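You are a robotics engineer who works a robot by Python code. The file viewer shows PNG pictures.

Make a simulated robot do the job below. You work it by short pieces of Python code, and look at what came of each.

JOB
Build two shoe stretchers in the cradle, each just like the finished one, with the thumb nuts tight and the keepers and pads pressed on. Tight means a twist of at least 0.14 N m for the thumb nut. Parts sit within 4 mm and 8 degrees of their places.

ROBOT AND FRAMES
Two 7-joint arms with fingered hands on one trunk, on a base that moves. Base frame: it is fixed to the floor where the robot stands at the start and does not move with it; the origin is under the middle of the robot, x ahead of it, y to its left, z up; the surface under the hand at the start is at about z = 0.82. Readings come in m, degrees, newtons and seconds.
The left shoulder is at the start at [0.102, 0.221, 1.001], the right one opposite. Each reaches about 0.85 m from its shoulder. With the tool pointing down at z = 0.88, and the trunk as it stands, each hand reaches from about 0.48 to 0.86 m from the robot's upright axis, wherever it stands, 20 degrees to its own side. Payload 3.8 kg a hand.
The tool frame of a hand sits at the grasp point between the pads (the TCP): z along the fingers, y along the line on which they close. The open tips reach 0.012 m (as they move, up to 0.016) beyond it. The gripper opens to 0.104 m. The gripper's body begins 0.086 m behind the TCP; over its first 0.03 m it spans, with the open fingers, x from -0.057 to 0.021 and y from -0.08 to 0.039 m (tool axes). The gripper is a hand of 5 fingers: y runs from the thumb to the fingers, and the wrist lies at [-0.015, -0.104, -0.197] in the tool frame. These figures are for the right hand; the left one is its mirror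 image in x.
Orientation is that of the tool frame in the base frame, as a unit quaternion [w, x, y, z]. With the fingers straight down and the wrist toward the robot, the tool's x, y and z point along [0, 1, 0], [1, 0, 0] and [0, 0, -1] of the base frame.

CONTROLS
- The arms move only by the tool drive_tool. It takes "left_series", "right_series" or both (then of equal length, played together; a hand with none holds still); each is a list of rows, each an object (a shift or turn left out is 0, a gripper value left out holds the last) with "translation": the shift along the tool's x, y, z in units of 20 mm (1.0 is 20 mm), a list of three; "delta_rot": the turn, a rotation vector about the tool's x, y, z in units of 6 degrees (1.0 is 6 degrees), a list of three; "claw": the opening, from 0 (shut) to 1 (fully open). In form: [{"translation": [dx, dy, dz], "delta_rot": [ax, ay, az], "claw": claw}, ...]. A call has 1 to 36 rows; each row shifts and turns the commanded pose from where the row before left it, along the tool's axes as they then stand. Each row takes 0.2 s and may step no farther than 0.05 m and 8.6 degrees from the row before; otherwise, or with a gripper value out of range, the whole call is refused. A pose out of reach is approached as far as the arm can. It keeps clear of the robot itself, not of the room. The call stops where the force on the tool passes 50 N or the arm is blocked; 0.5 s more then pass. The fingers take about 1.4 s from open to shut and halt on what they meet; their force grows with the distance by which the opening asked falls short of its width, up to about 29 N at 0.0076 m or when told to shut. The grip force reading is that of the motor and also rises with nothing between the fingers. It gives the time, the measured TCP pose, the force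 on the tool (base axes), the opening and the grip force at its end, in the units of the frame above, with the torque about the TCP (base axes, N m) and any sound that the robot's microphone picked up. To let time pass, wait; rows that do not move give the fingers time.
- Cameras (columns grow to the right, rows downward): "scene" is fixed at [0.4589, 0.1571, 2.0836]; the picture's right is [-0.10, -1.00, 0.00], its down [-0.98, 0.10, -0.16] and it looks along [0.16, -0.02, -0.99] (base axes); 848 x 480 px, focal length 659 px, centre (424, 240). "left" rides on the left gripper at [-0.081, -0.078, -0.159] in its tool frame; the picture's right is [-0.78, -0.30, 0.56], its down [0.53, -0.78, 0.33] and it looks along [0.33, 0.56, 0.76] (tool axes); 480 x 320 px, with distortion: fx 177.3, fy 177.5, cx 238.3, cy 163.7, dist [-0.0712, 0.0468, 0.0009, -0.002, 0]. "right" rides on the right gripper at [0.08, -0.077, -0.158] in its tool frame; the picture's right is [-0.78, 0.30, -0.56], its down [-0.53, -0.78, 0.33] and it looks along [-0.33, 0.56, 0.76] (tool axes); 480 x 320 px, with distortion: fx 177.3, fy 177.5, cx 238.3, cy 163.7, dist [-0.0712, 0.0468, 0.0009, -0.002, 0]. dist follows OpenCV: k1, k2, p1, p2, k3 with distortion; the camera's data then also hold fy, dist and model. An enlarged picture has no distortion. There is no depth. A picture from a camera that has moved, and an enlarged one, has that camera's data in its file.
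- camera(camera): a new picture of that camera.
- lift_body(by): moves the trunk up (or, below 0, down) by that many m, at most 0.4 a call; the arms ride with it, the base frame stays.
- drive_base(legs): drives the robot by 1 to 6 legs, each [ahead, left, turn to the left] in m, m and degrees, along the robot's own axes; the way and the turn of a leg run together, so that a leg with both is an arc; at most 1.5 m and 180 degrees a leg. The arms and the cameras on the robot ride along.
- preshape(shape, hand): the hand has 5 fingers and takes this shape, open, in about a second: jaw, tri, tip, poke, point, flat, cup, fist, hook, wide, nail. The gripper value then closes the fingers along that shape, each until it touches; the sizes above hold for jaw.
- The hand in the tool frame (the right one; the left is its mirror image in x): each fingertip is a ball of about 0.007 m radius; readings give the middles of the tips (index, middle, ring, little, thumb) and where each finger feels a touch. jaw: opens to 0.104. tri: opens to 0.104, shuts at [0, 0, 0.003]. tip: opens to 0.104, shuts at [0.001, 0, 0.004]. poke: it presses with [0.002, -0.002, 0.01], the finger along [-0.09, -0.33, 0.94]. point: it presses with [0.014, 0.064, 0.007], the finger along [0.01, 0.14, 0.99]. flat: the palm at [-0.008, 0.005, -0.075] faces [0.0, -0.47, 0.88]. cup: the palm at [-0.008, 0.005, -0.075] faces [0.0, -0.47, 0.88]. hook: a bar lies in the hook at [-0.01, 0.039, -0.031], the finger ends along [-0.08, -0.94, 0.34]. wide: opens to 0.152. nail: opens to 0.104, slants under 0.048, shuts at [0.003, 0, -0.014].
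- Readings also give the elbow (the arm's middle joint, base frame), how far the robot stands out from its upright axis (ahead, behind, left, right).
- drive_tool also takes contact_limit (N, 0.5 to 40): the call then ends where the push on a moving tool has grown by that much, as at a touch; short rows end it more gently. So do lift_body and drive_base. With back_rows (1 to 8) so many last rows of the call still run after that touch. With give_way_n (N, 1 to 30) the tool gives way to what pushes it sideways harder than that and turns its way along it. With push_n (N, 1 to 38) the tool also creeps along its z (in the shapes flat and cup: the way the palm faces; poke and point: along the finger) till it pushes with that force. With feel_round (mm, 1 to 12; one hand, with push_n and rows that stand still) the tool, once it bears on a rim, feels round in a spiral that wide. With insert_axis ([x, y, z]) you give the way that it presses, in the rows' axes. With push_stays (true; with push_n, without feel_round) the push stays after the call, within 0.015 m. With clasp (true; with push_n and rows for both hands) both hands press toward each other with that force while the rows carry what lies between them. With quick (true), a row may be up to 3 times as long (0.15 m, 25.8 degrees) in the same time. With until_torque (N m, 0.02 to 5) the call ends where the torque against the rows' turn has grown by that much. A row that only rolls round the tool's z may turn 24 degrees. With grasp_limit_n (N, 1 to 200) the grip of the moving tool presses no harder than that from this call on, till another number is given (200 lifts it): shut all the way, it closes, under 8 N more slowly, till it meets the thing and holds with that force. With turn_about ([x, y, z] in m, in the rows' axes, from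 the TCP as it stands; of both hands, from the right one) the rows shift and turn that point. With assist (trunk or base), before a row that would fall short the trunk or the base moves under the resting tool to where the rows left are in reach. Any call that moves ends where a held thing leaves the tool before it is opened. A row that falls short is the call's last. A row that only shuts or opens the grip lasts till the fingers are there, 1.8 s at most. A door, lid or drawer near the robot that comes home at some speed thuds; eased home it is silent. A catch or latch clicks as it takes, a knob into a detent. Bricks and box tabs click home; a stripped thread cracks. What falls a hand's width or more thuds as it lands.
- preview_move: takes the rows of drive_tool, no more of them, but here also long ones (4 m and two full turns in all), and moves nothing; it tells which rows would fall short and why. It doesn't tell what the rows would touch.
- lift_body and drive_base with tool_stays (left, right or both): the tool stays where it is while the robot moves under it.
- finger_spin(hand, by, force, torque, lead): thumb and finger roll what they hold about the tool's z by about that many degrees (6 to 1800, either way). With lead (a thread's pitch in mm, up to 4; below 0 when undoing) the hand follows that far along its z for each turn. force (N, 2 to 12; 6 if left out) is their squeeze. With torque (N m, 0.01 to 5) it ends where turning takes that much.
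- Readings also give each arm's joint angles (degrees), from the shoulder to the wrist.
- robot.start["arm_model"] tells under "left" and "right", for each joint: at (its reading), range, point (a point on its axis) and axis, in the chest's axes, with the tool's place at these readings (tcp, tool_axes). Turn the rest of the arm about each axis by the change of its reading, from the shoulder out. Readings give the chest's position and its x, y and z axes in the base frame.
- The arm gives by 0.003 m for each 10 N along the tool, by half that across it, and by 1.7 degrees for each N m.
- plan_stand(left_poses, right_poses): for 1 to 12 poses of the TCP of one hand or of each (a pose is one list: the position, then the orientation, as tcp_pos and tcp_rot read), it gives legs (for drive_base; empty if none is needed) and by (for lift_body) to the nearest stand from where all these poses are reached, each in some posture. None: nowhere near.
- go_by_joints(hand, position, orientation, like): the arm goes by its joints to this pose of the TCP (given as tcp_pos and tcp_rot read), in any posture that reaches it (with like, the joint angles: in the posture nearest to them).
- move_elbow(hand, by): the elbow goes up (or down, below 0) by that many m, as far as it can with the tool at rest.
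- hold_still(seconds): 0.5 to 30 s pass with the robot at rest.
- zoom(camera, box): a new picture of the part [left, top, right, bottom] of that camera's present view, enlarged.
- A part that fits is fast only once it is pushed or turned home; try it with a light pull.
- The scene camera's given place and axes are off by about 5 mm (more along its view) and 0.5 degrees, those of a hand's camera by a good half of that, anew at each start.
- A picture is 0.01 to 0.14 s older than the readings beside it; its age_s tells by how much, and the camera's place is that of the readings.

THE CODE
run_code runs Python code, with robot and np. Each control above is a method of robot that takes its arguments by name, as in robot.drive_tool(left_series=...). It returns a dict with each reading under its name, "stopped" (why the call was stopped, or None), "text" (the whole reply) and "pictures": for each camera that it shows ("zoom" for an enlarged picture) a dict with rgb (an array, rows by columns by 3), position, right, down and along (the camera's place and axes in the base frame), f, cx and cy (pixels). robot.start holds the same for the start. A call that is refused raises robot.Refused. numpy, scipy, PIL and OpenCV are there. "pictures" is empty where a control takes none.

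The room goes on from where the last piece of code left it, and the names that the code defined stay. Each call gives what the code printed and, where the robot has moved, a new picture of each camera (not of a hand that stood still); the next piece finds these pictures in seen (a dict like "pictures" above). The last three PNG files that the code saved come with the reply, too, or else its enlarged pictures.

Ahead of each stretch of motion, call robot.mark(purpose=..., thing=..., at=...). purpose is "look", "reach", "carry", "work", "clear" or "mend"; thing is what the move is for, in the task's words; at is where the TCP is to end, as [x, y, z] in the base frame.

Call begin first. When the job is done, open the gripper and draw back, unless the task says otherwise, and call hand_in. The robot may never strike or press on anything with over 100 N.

Request:
begin()

```text
The code runs in /workdir/runs/start0.
clock: 0.0
left_tcp_pos: [0.5424, 0.1663, 1.0947]
left_tcp_rot: [-0.001, 0.707, 0.707, 0.001]
left_force: [0.6, 0.1, -0.8]
left_moment: [-0.03, 0.0, 0.01]
left_gripper_width: 0.1038
left_grasp_force: 0.0
left_shape: jaw
left_fingertips: [[-0.006, 0.0582, 0.0029], [0.0112, 0.0591, 0.0038], [0.0283, 0.0598, 0.0001], [0.0422, 0.0566, -0.0193], [0.001, -0.0591, 0.002]]
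left_joint angles: [117.2, 38.6, -47.7, 99.5, 70.0, -115.2, 48.0]
left_elbow: [0.3397, 0.3853, 1.0542]
right_tcp_pos: [0.4205, -0.1932, 1.132]
right_tcp_rot: [0.0, 0.707, 0.707, 0.0]
right_force: [0.8, 0.3, -0.2]
right_moment: [0.04, 0.04, 0.0]
right_gripper_width: 0.1034
right_grasp_force: 0.1
right_shape: jaw
right_fingertips: [[0.0063, 0.0583, 0.0026], [-0.0116, 0.0586, 0.0045], [-0.0284, 0.0588, -0.0004], [-0.0434, 0.0569, -0.0194], [0.0006, -0.0595, 0.0018]]
right_joint angles: [138.2, 54.9, -58.1, 113.4, -83.7, 115.2, -121.4]
right_elbow: [0.2569, -0.4443, 1.1056]
trunk travel left (down, up): [-0.1, 0.356]
robot x, y, heading: [0.0003, 0.0012, -0.2]
stands out: [0.618, 0.316, 0.466, 0.522]
chest position: [0.0649, 0.0002, 1.0129]
chest axes: [[0.9459, 0.0, -0.3246], [0.0, 1.0, 0.0], [0.3246, 0.0, 0.9459]]
at 0 s; pictures: scene, right, left
```

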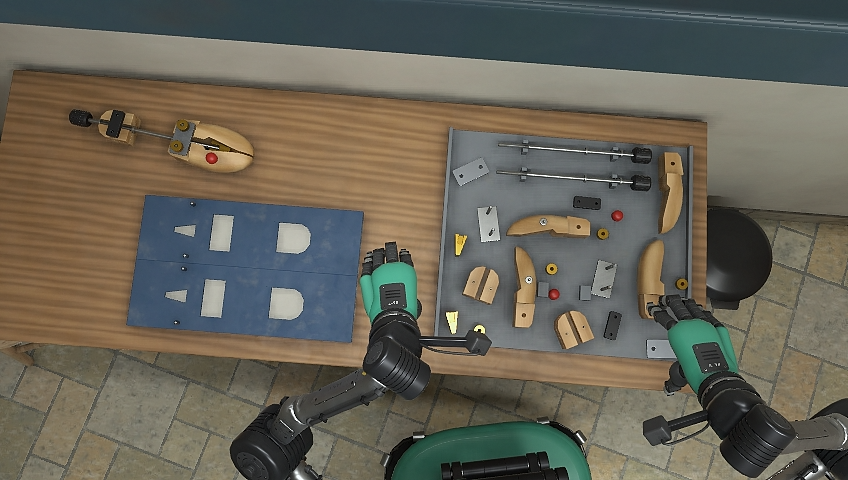

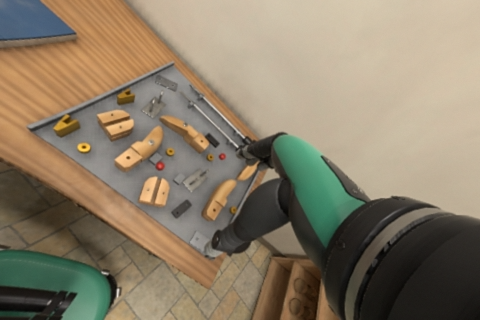

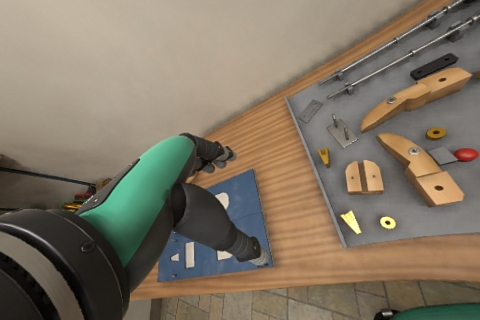

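```python
import numpy as np, cv2
from PIL import Image
print(robot.start.keys())
print({k:v for k,v in robot.start['pictures']['scene'].items() if k!='rgb'})
def Z(cam,box,name):
    r=robot.zoom(camera=cam,box=box)
    p=r['pictures']['zoom']
    Image.fromarray(p['rgb']).save(name)
    return p
z1=Z('scene',[55,85,275,195],'z1.png')
print({k:v for k,v in z1.items() if k!='rgb'}, z1['rgb'].shape)
z2=Z('scene',[115,180,375,350],'z2.png')
z3=Z('scene',[425,115,715,375],'z3.png')
print(robot.start['arm_model'])
```

```text
dict_keys(['stopped', 'text', 'clock', 'left_tcp_pos', 'left_tcp_rot', 'left_force', 'left_moment', 'left_gripper_width', 'left_grasp_force', 'left_shape', 'left_fingertips', 'left_joint angles', 'left_elbow', 'right_tcp_pos', 'right_tcp_rot', 'right_force', 'right_moment', 'right_gripper_width', 'right_grasp_force', 'right_shape', 'right_fingertips', 'right_joint angles', 'right_elbow', 'trunk travel left (down, up)', 'robot x, y, heading', 'stands out', 'chest position', 'chest axes', 'pictures', 'arm_model'])
{'position': array([0.4589, 0.1571, 2.0836]), 'right': array([-0.0974, -0.9952,  0.    ]), 'down': array([-0.9819,  0.0961, -0.1631]), 'along': array([ 0.1624, -0.0159, -0.9866]), 'f': 659.4, 'cx': 424.0, 'cy': 240.0, 'age_s': 0.086}
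{'position': array([0.4589, 0.1571, 2.0836]), 'right': array([-0.0974, -0.9952,  0.    ]), 'down': array([-0.9819,  0.0961, -0.1631]), 'along': array([ 0.1624, -0.0159, -0.9866]), 'f': 2541.7, 'cx': 1422.3, 'cy': 625.5, 'age_s': 0.086} (480, 848, 3)
{'left': {'at': [117.16, 38.59, -47.68, 99.49, 69.95, -115.17, 48.02], 'range': [[-66.0, 170.0], [-23.0, 147.0], [-147.0, 147.0], [2.0, 144.0], [-164.0, 164.0], [-115.0, 115.0], [-172.0, 172.0]], 'point': [[0.0396, 0.1521, 0.0002], [0.0396, 0.2211, 0.0002], [0.1005, 0.2758, 0.0314], [0.2457, 0.3862, 0.1284], [0.2651, 0.3309, 0.2203], [0.2621, 0.1809, 0.3853], [0.3077, 0.1809, 0.3545]], 'axis': [[0.0, -1.0, 0.0], [-0.4567, 0.0, 0.8896], [-0.6953, -0.6238, -0.357], [0.7113, -0.5262, -0.466], [0.0132, 0.6729, -0.7397], [-0.4164, -0.6688, -0.6159], [-0.8284, -0.0001, 0.5601]], 'slides': [False, False, False, False, False, False, False], 'tcp': [0.4249, 0.1659, 0.2326], 'tool_axes': [[-0.0001, 1.0, 0.0], [0.9459, 0.0001, 0.3245], [0.3245, 0.0, -0.9459]]}, 'right': {'at': [138.2, 54.92, -58.12, 113.4, -83.66, 115.16, -121.36], 'range': [[-66.0, 170.0], [-23.0, 147.0], [-147.0, 147.0], [2.0, 144.0], [-164.0, 164.0], [-115.0, 115.0], [-172.0, 172.0]], 'point': [[0.0396, -0.1521, 0.0002], [0.0396, -0.2211, 0.0002], [0.0731, -0.2928, 0.0377], [0.1534, -0.4456, 0.151], [0.1554, -0.381, 0.2388], [0.1356, -0.2087, 0.379], [0.1812, -0.2086, 0.3482]], 'axis': [[0.0, -1.0, 0.0], [0.7457, 0.0, -0.6663], [0.3829, -0.8184, 0.4285], [-0.9212, -0.3035, 0.2435], [-0.0885, 0.7728, 0.6284], [-0.4784, 0.5204, -0.7074], [0.8284, 0.0001, -0.5601]], 'slides': [False, False, False, False, False, False, False], 'tcp': [0.2984, -0.1936, 0.2263], 'tool_axes': [[-0.0001, 1.0, 0.0], [0.9459, 0.0001, 0.3245], [0.3245, 0.0001, -0.9459]]}}
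at 0 s; pictures: z1.png, z2.png, z3.png
```

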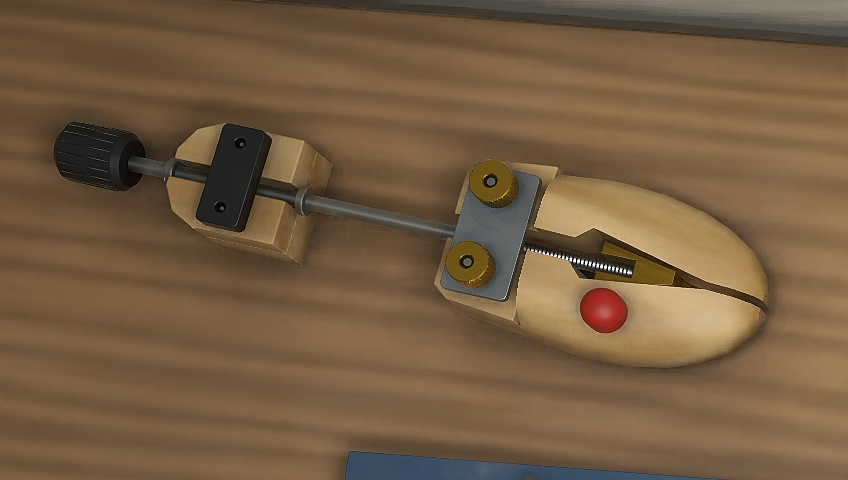

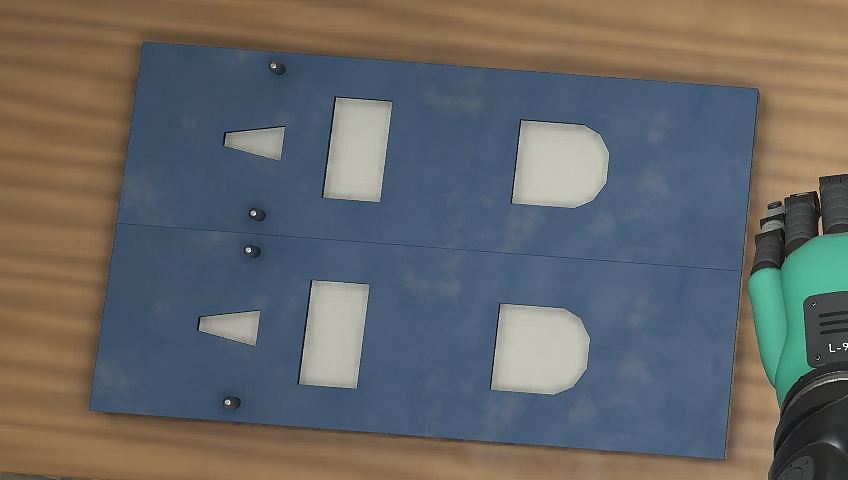

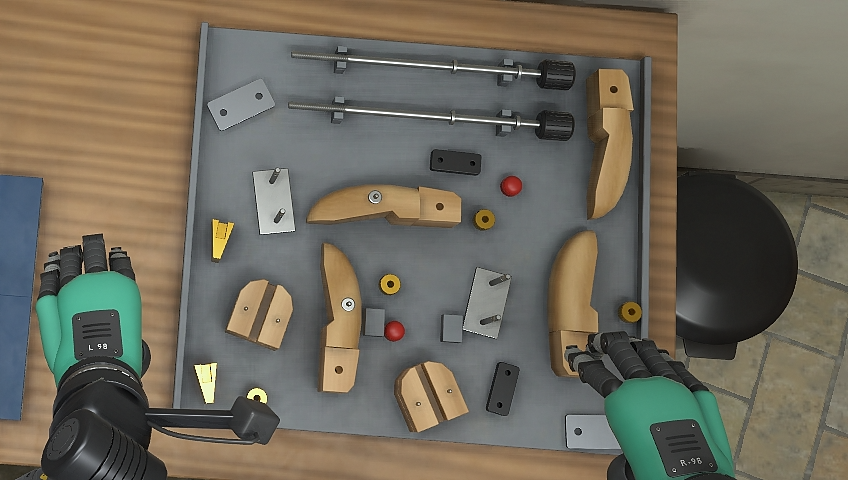

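```python
z=Z('scene',[140,105,282,185],'z1.png')
z=Z('scene',[55,85,197,165],'z2.png')
z=Z('scene',[130,190,272,270],'z3.png')
```

```text
at 0 s; pictures: z1.png, z2.png, z3.png
```

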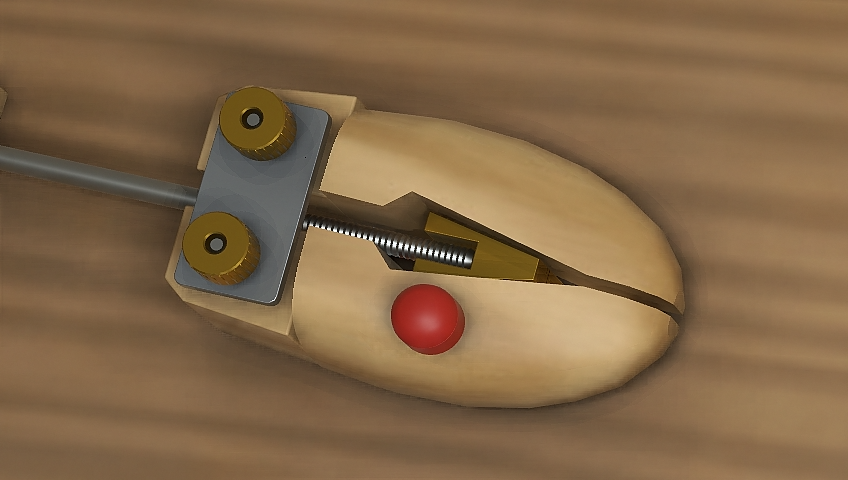

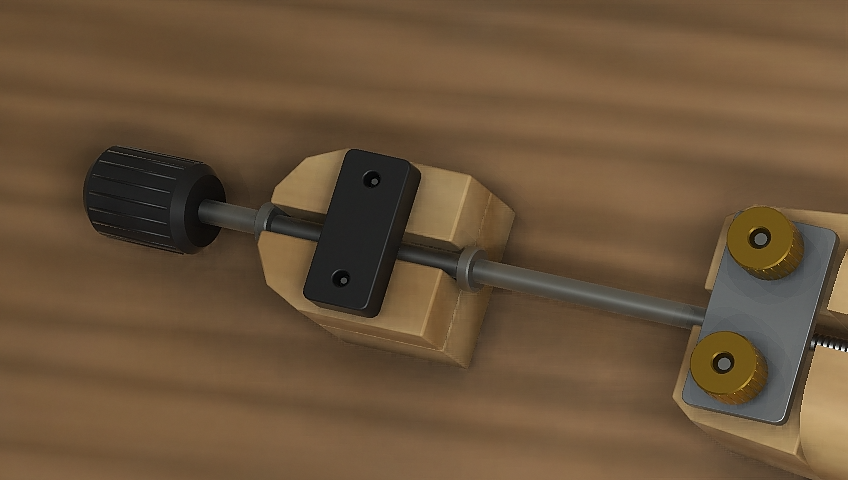

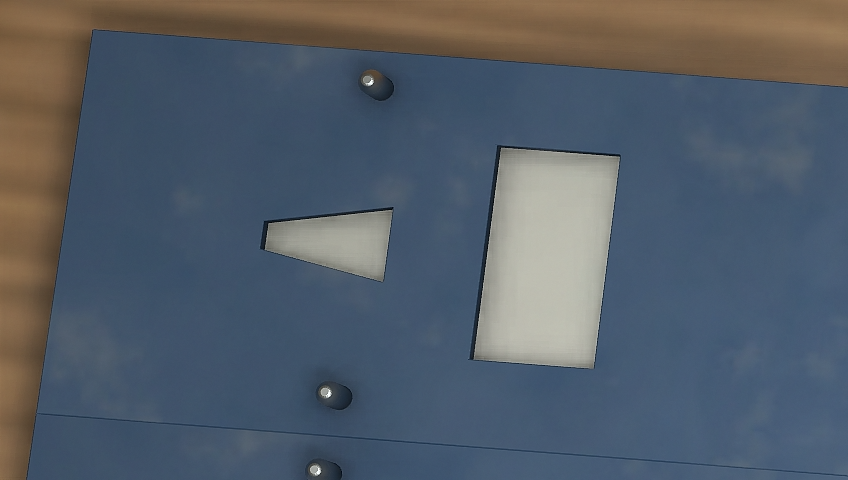

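```python
z=Z('scene',[440,190,582,270],'z1.png')
z=Z('scene',[430,260,572,340],'z2.png')
z=Z('scene',[545,250,687,330],'z3.png')
```

```text
at 0 s; pictures: z1.png, z2.png, z3.png
```

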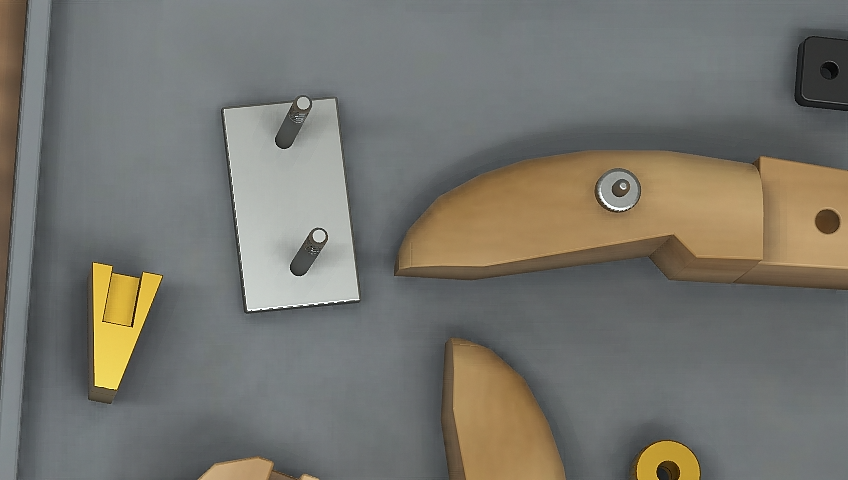

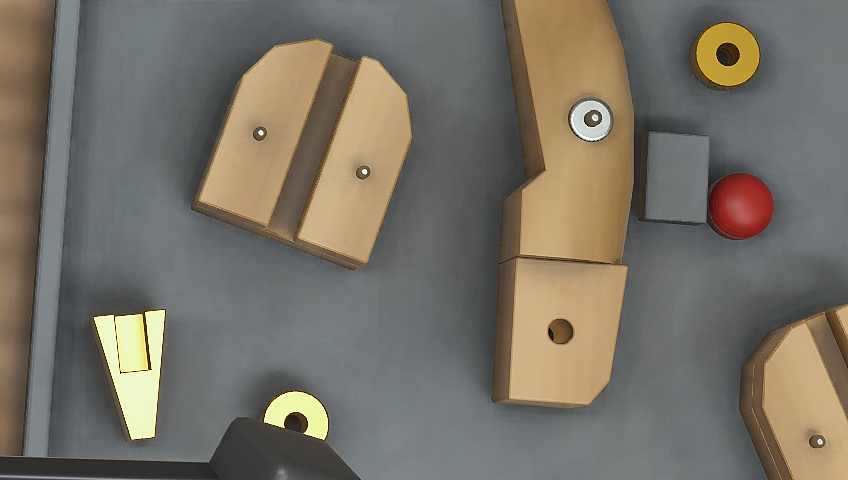

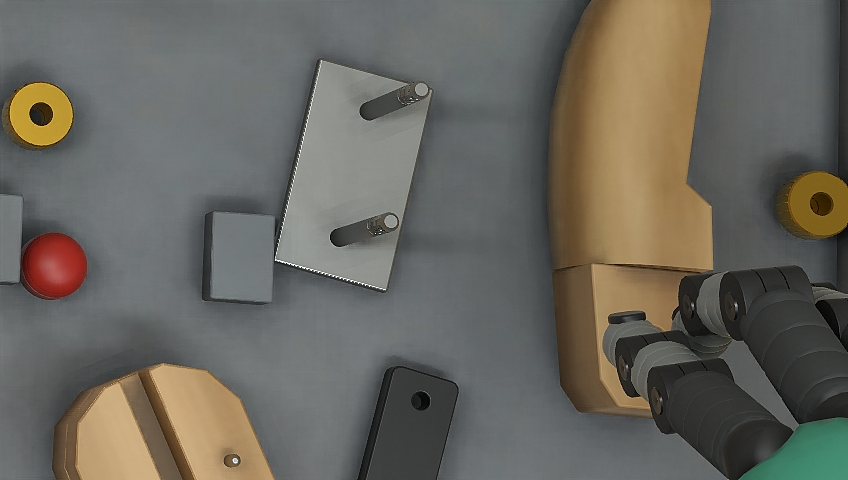

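```python
z=Z('scene',[440,125,582,205],'z1.png')
z=Z('scene',[565,135,707,215],'z2.png')
z=Z('scene',[565,195,707,275],'z3.png')
```

```text
at 0 s; pictures: z1.png, z2.png, z3.png
```

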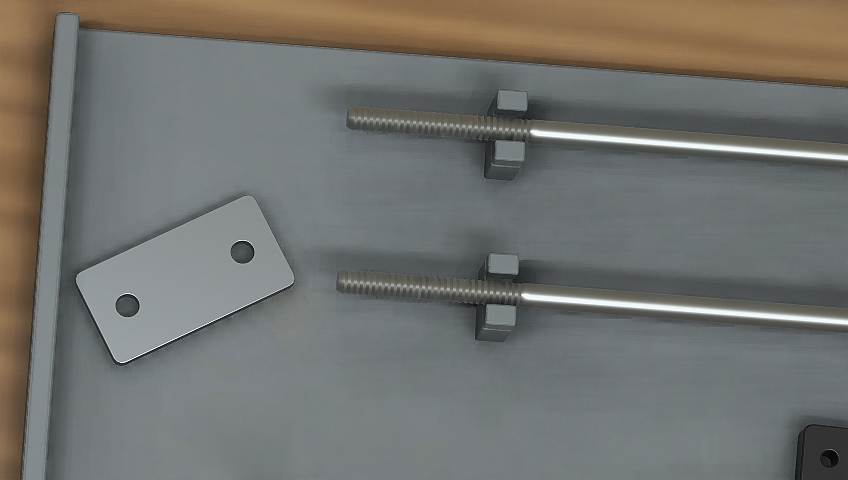

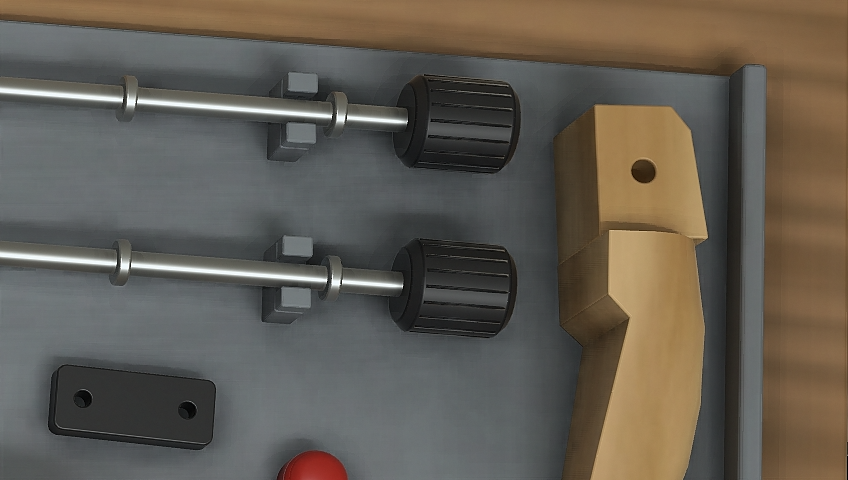

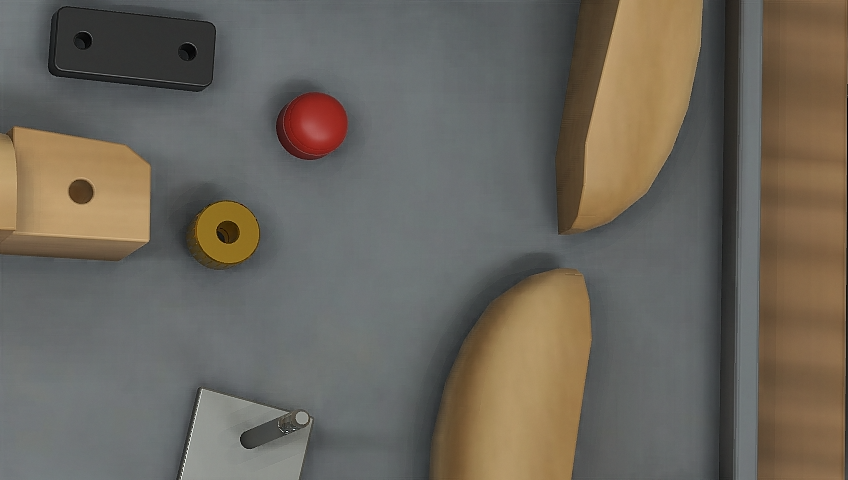

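```python
z=Z('left',[290,70,480,250],'z1.png')
z=Z('right',[20,60,200,180],'z2.png')
z=Z('right',[120,130,280,260],'z3.png')
```

```text
at 0 s; pictures: z1.png, z2.png, z3.png
```

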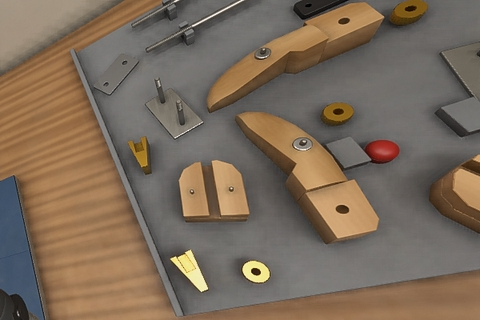

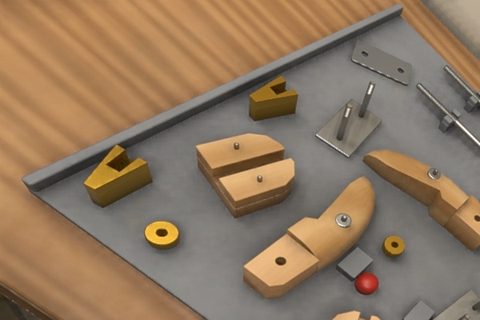

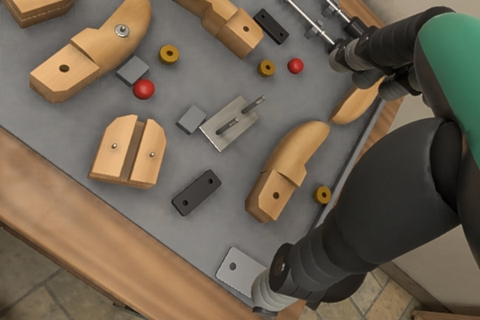

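```python
import time, os, pickle
print(os.getcwd(), os.cpu_count())
print({k:v for k,v in robot.start['pictures']['left'].items() if k!='rgb'})
r=robot.zoom(camera='left',box=[290,70,370,123])
print({k:v for k,v in r['pictures']['zoom'].items() if k!='rgb'}); print(r['text']); print(r.keys())
print([m for m in dir(robot) if not m.startswith('_')])
t=time.time()
def mosaic(box=(0,0,848,480),S=6):
    # returns a virtual camera with S-fold resolution
    x0,y0,x1,y1=box
    W,H=int((x1-x0)*S),int((y1-y0)*S)
    out=np.zeros((H,W,3),np.uint8)
    base=robot.start['pictures']['scene']
    f=base['f']*S; cx=(base['cx']-x0)*S; cy=(base['cy']-y0)*S
    for yy in np.arange(y0,y1,76):
        for xx in np.arange(x0,x1,136):
            xa=min(xx,848-141); ya=min(yy,480-80)
            p=robot.zoom(camera='scene',box=[int(xa),int(ya),int(xa+141),int(ya+80)])['pictures']['zoom']
            s=f/p['f']
            M=np.array([[s,0,cx-s*p['cx']+0.5*s-0.5],[0,s,cy-s*p['cy']+0.5*s-0.5]])
            w=cv2.warpAffine(p['rgb'],M,(W,H),flags=cv2.INTER_CUBIC)
            m=np.zeros(p['rgb'].shape[:2],np.uint8); m[3:-3,3:-3]=1
            m=cv2.warpAffine(m,M,(W,H),flags=cv2.INTER_NEAREST)>0
            out[m]=w[m]
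    d={k:base[k] for k in ('position','right','down','along')}
    d.update(rgb=out,f=f,cx=cx,cy=cy,cam='scene')
    return d
M0=mosaic((40,80,740,400))
print(time.time()-t, M0['rgb'].shape)
Image.fromarray(M0['rgb']).save('M0.jpg',quality=95)
Image.fromarray(M0['rgb']).resize((1400,640)).save('z1.png')
```

```text
/workdir/runs/start0 2
{'position': array([0.4631, 0.0845, 1.2558]), 'right': array([-0.2967, -0.7762, -0.5563]), 'down': array([-0.7769,  0.535 , -0.3321]), 'along': array([ 0.5553,  0.3337, -0.7618]), 'f': 177.3, 'cx': 238.3, 'cy': 163.7, 'fy': 177.5, 'dist': array([-0.0712,  0.0468,  0.0009, -0.002 ,  0.    ]), 'model': 'radial', 'age_s': 0.046}
{'position': array([0.4631, 0.0845, 1.2558]), 'right': array([-0.2967, -0.7762, -0.5563]), 'down': array([-0.7769,  0.535 , -0.3321]), 'along': array([ 0.5553,  0.3337, -0.7618]), 'f': 1014.9, 'cx': -299.4, 'cy': 554.3, 'age_s': 0.046}
5.72 times; it has an f, cx and cy of its own
dict_keys(['stopped', 'text', '5.72 times; it has an f, cx and cy of its own', 'pictures'])
['Refused', 'start']
37.65281057357788 (1920, 4200, 3)
at 0 s; pictures: z1.png
```

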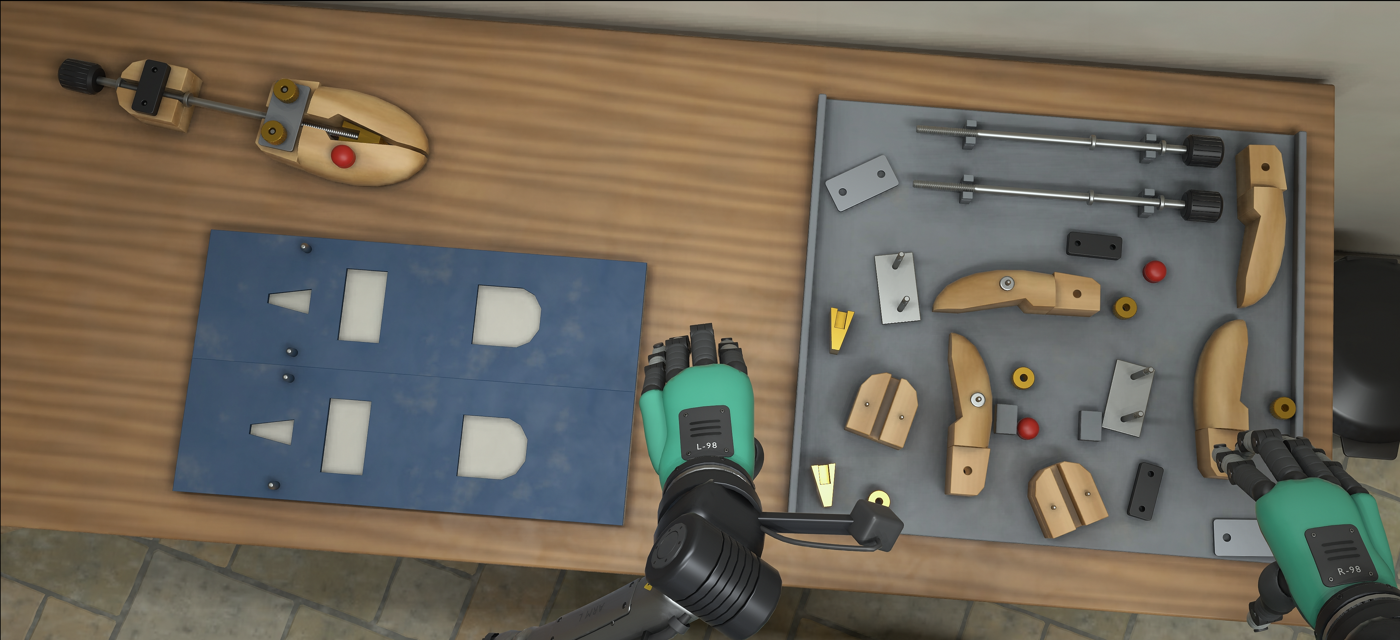

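```python
from scipy.spatial.transform import Rotation as Rot
from scipy.optimize import least_squares
def camR(p): 
    R=np.array([p['right'],p['down'],p['along']],float)
    U,_,V=np.linalg.svd(R); return U@V
def proj(p,X):
    X=np.asarray(X,float); Y=(X-p['position'])@camR(p).T
    x=Y[...,0]/Y[...,2]; y=Y[...,1]/Y[...,2]
    if 'dist' in p and p['dist'] is not None:
        k1,k2,p1,p2,k3=p['dist']; r2=x*x+y*y; d=1+k1*r2+k2*r2*r2
        x,y=x*d+2*p1*x*y+p2*(r2+2*x*x), y*d+p1*(r2+2*y*y)+2*p2*x*y
    return np.stack([p['f']*x+p['cx'],p.get('fy',p['f'])*y+p['cy']],-1)
def ray(p,uv):
    uv=np.asarray(uv,float)
    d=np.stack([(uv[...,0]-p['cx'])/p['f'],(uv[...,1]-p['cy'])/p.get('fy',p['f']),np.ones(uv.shape[:-1])],-1)
    d=d@camR(p); return d/np.linalg.norm(d,axis=-1,keepdims=True)
def onz(p,uv,z):
    d=ray(p,uv); return p['position']+d*((z-p['position'][2])/d[...,2])[...,None]
def tri(obs):
    A=np.zeros((3,3));b=np.zeros(3)
    for p,uv in obs:
        d=ray(p,uv);P=np.eye(3)-np.outer(d,d);A+=P;b+=P@p['position']
    X=np.linalg.solve(A,b)
    return X,[float(np.linalg.norm(np.cross(X-p['position'],ray(p,uv)))) for p,uv in obs]
def hmosaic(cam,box,S=5.6):
    x0,y0,x1,y1=box; tiles=[]
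    for yy in np.arange(y0,y1,48):
        for xx in np.arange(x0,x1,72):
            xa=int(min(xx,480-81)); ya=int(min(yy,320-54))
            tiles.append(robot.zoom(camera=cam,box=[xa,ya,xa+81,ya+54])['pictures']['zoom'])
    f=177.3*S
    lo=np.min([[-p['cx']/p['f'],-p['cy']/p['f']] for p in tiles],0); hi=np.max([[(480-p['cx'])/p['f'],(320-p['cy'])/p['f']] for p in tiles],0)
    W,H=np.ceil((hi-lo)*f).astype(int); cx,cy=-lo*f
    out=np.zeros((H,W,3),np.uint8)
    for p in tiles:
        s=f/p['f']
        M=np.array([[s,0,cx-s*p['cx']+0.5*s-0.5],[0,s,cy-s*p['cy']+0.5*s-0.5]])
        w=cv2.warpAffine(p['rgb'],M,(W,H),flags=cv2.INTER_CUBIC)
        m=np.zeros(p['rgb'].shape[:2],np.uint8); m[2:-2,2:-2]=1
        m=cv2.warpAffine(m,M,(W,H),flags=cv2.INTER_NEAREST)>0
        out[m]=w[m]
    d={k:tiles[0][k] for k in ('position','right','down','along')}
    d.update(rgb=out,f=f,cx=cx,cy=cy,cam=cam); return d
L0=hmosaic('left',(140,0,480,285)); R0=hmosaic('right',(0,0,280,260))
print(L0['rgb'].shape,R0['rgb'].shape)
Image.fromarray(L0['rgb']).save('z1.png');Image.fromarray(R0['rgb']).save('z2.png')
pickle.dump((M0,L0,R0),open('start.pkl','wb'))
```

```text
(1692, 1934, 3) (1692, 1679, 3)
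at 0 s; pictures: z1.png, z2.png
```

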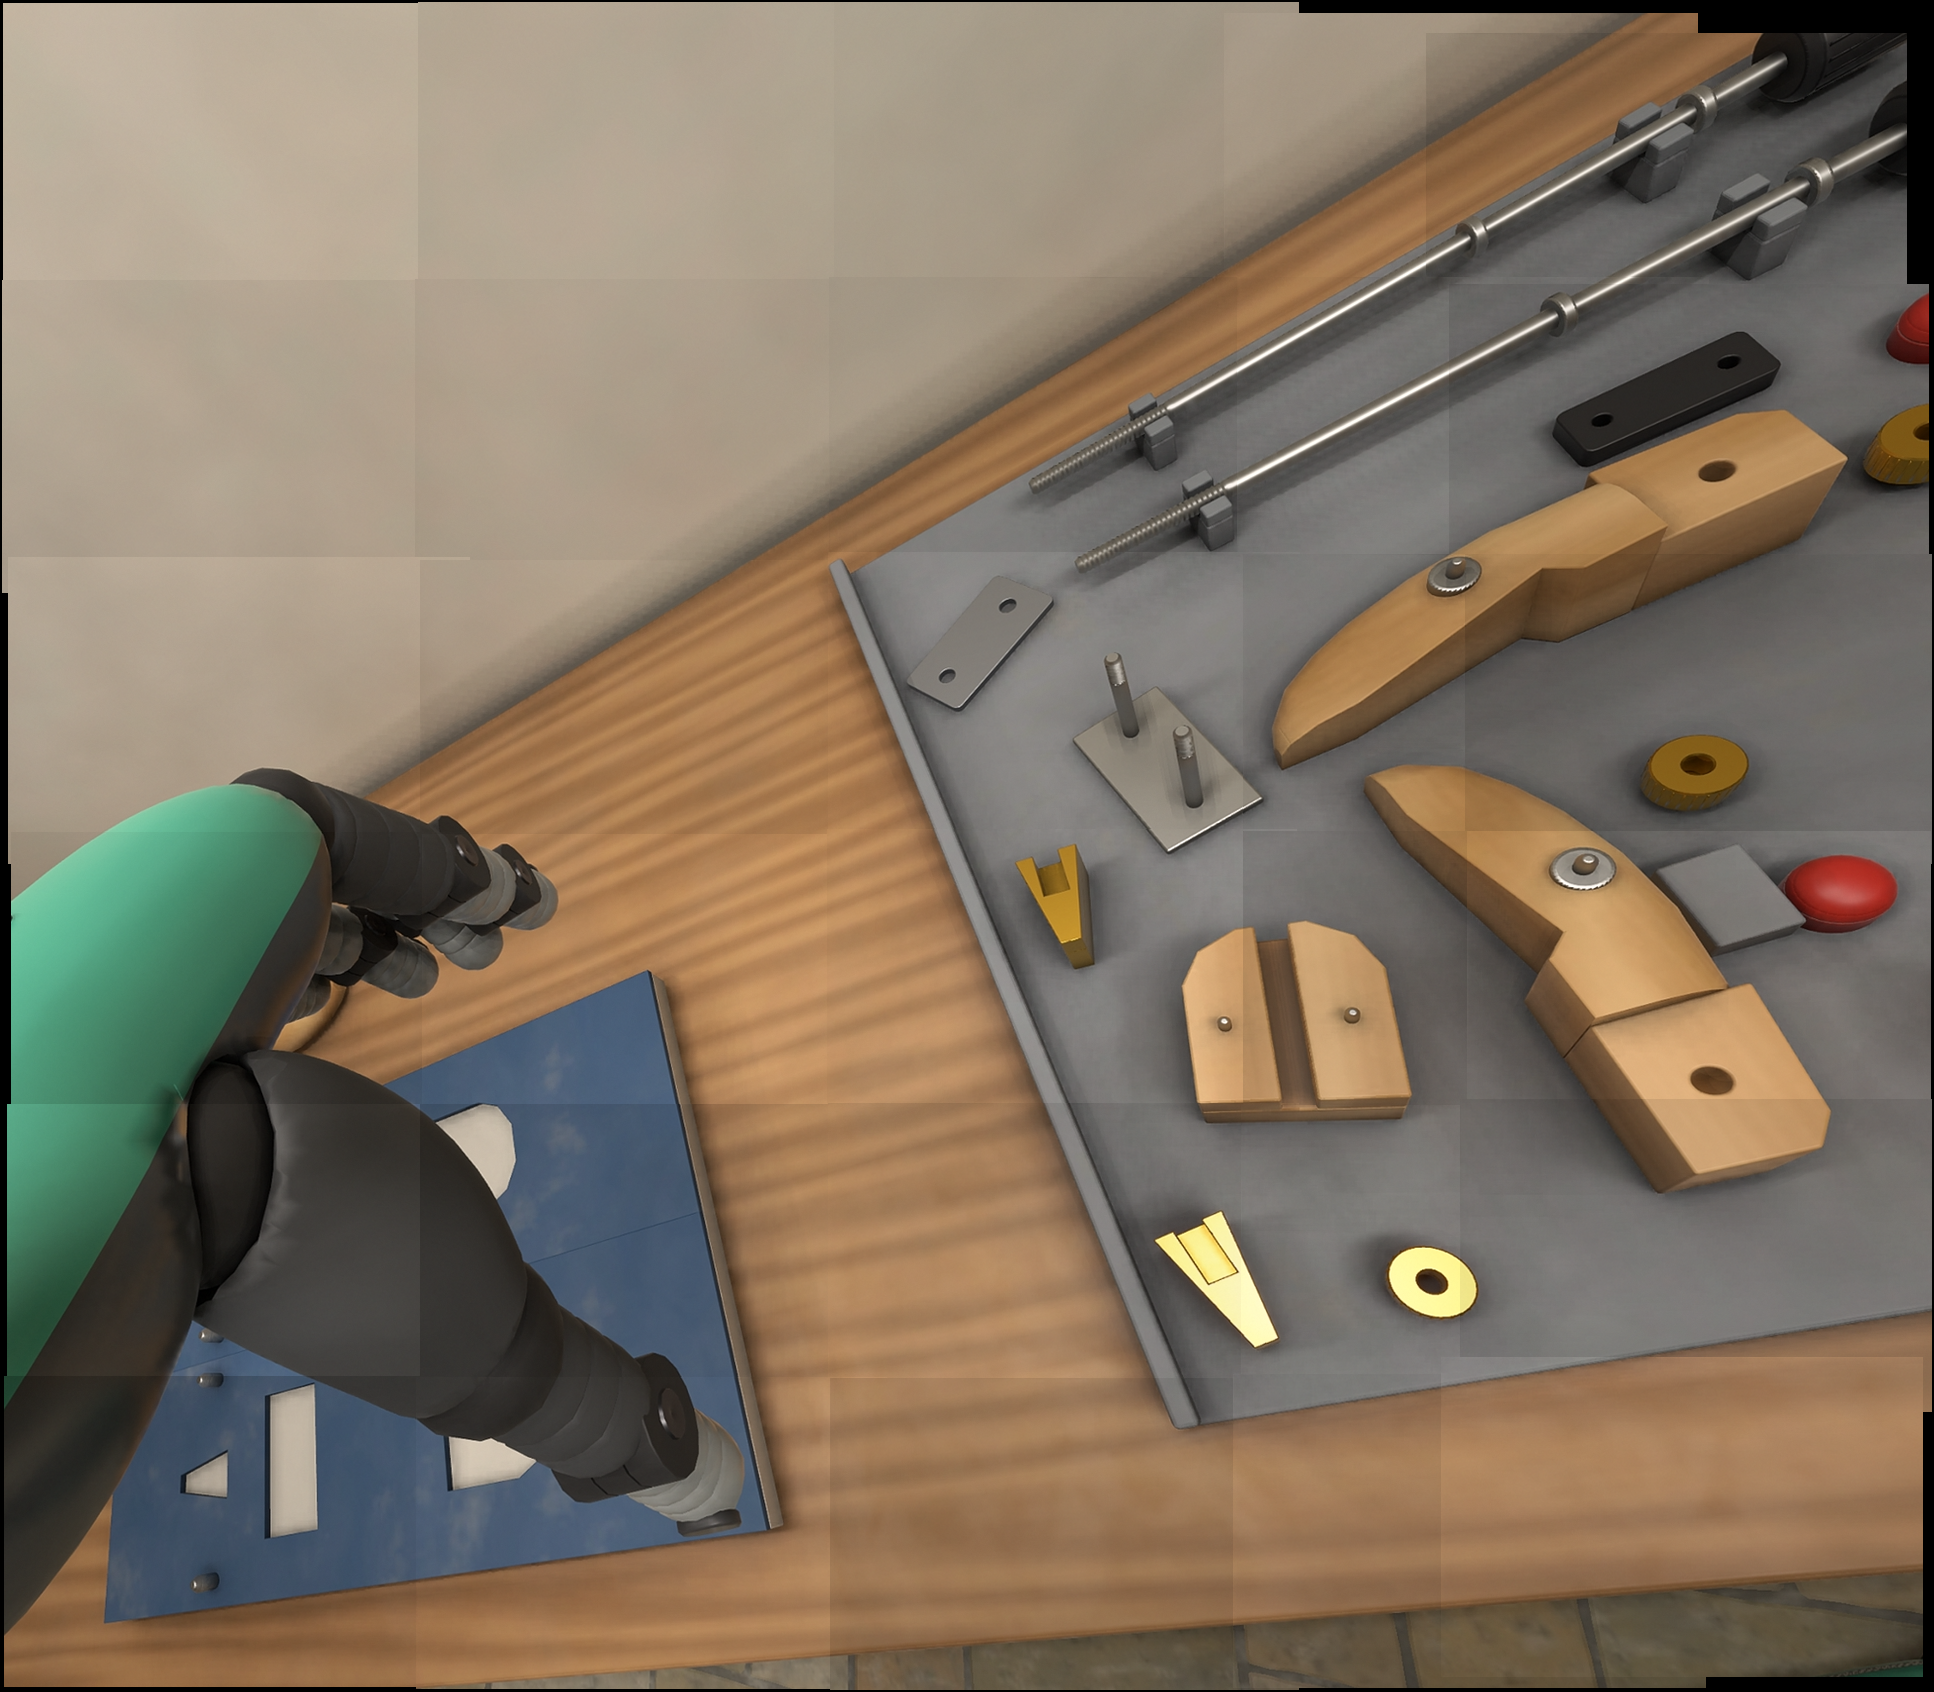

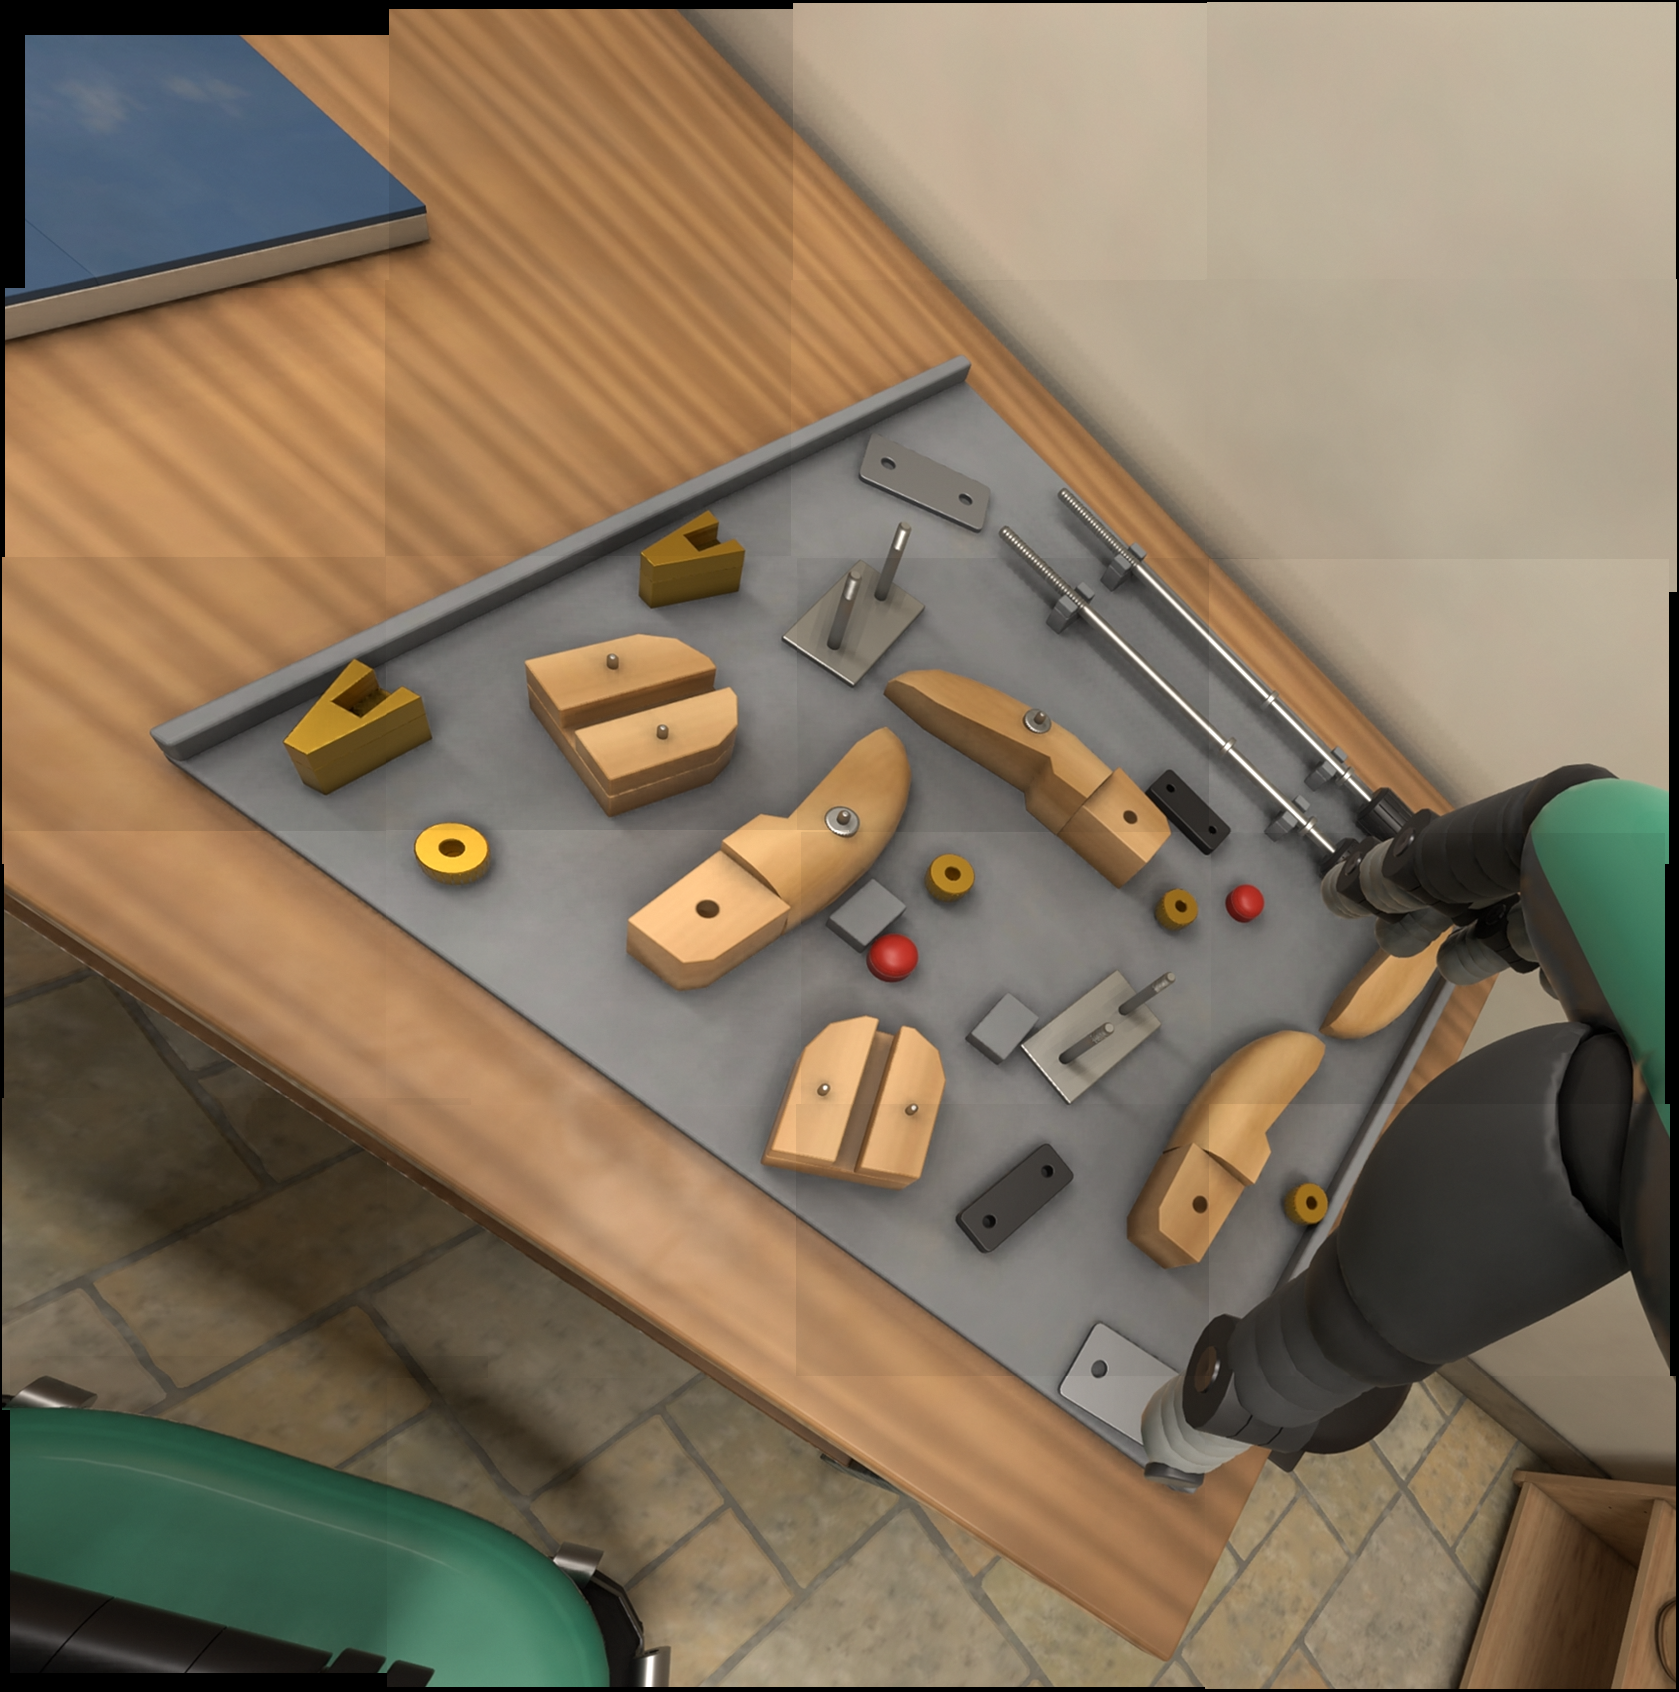

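```python
def crop(p,box,S=1):
    x0,y0,x1,y1=[int(v) for v in box]
    M=np.array([[S,0,-x0*S+0.5*S-0.5],[0,S,-y0*S+0.5*S-0.5]],float)
    q=dict(p); q['rgb']=cv2.warpAffine(p['rgb'],M,(int((x1-x0)*S),int((y1-y0)*S)),flags=cv2.INTER_CUBIC)
    q['f']=p['f']*S; q['cx']=(p['cx']-x0)*S; q['cy']=(p['cy']-y0)*S
    return q
def sv(p,name):
    Image.fromarray(p['rgb'] if isinstance(p,dict) else p).save(name)
MT=crop(M0,(2300,200,4000,1800)); MC=crop(M0,(100,100,2000,1650))
sv(MT,'z1.png'); sv(MC,'z2.png')
```

```text
at 0 s; pictures: z1.png, z2.png
```

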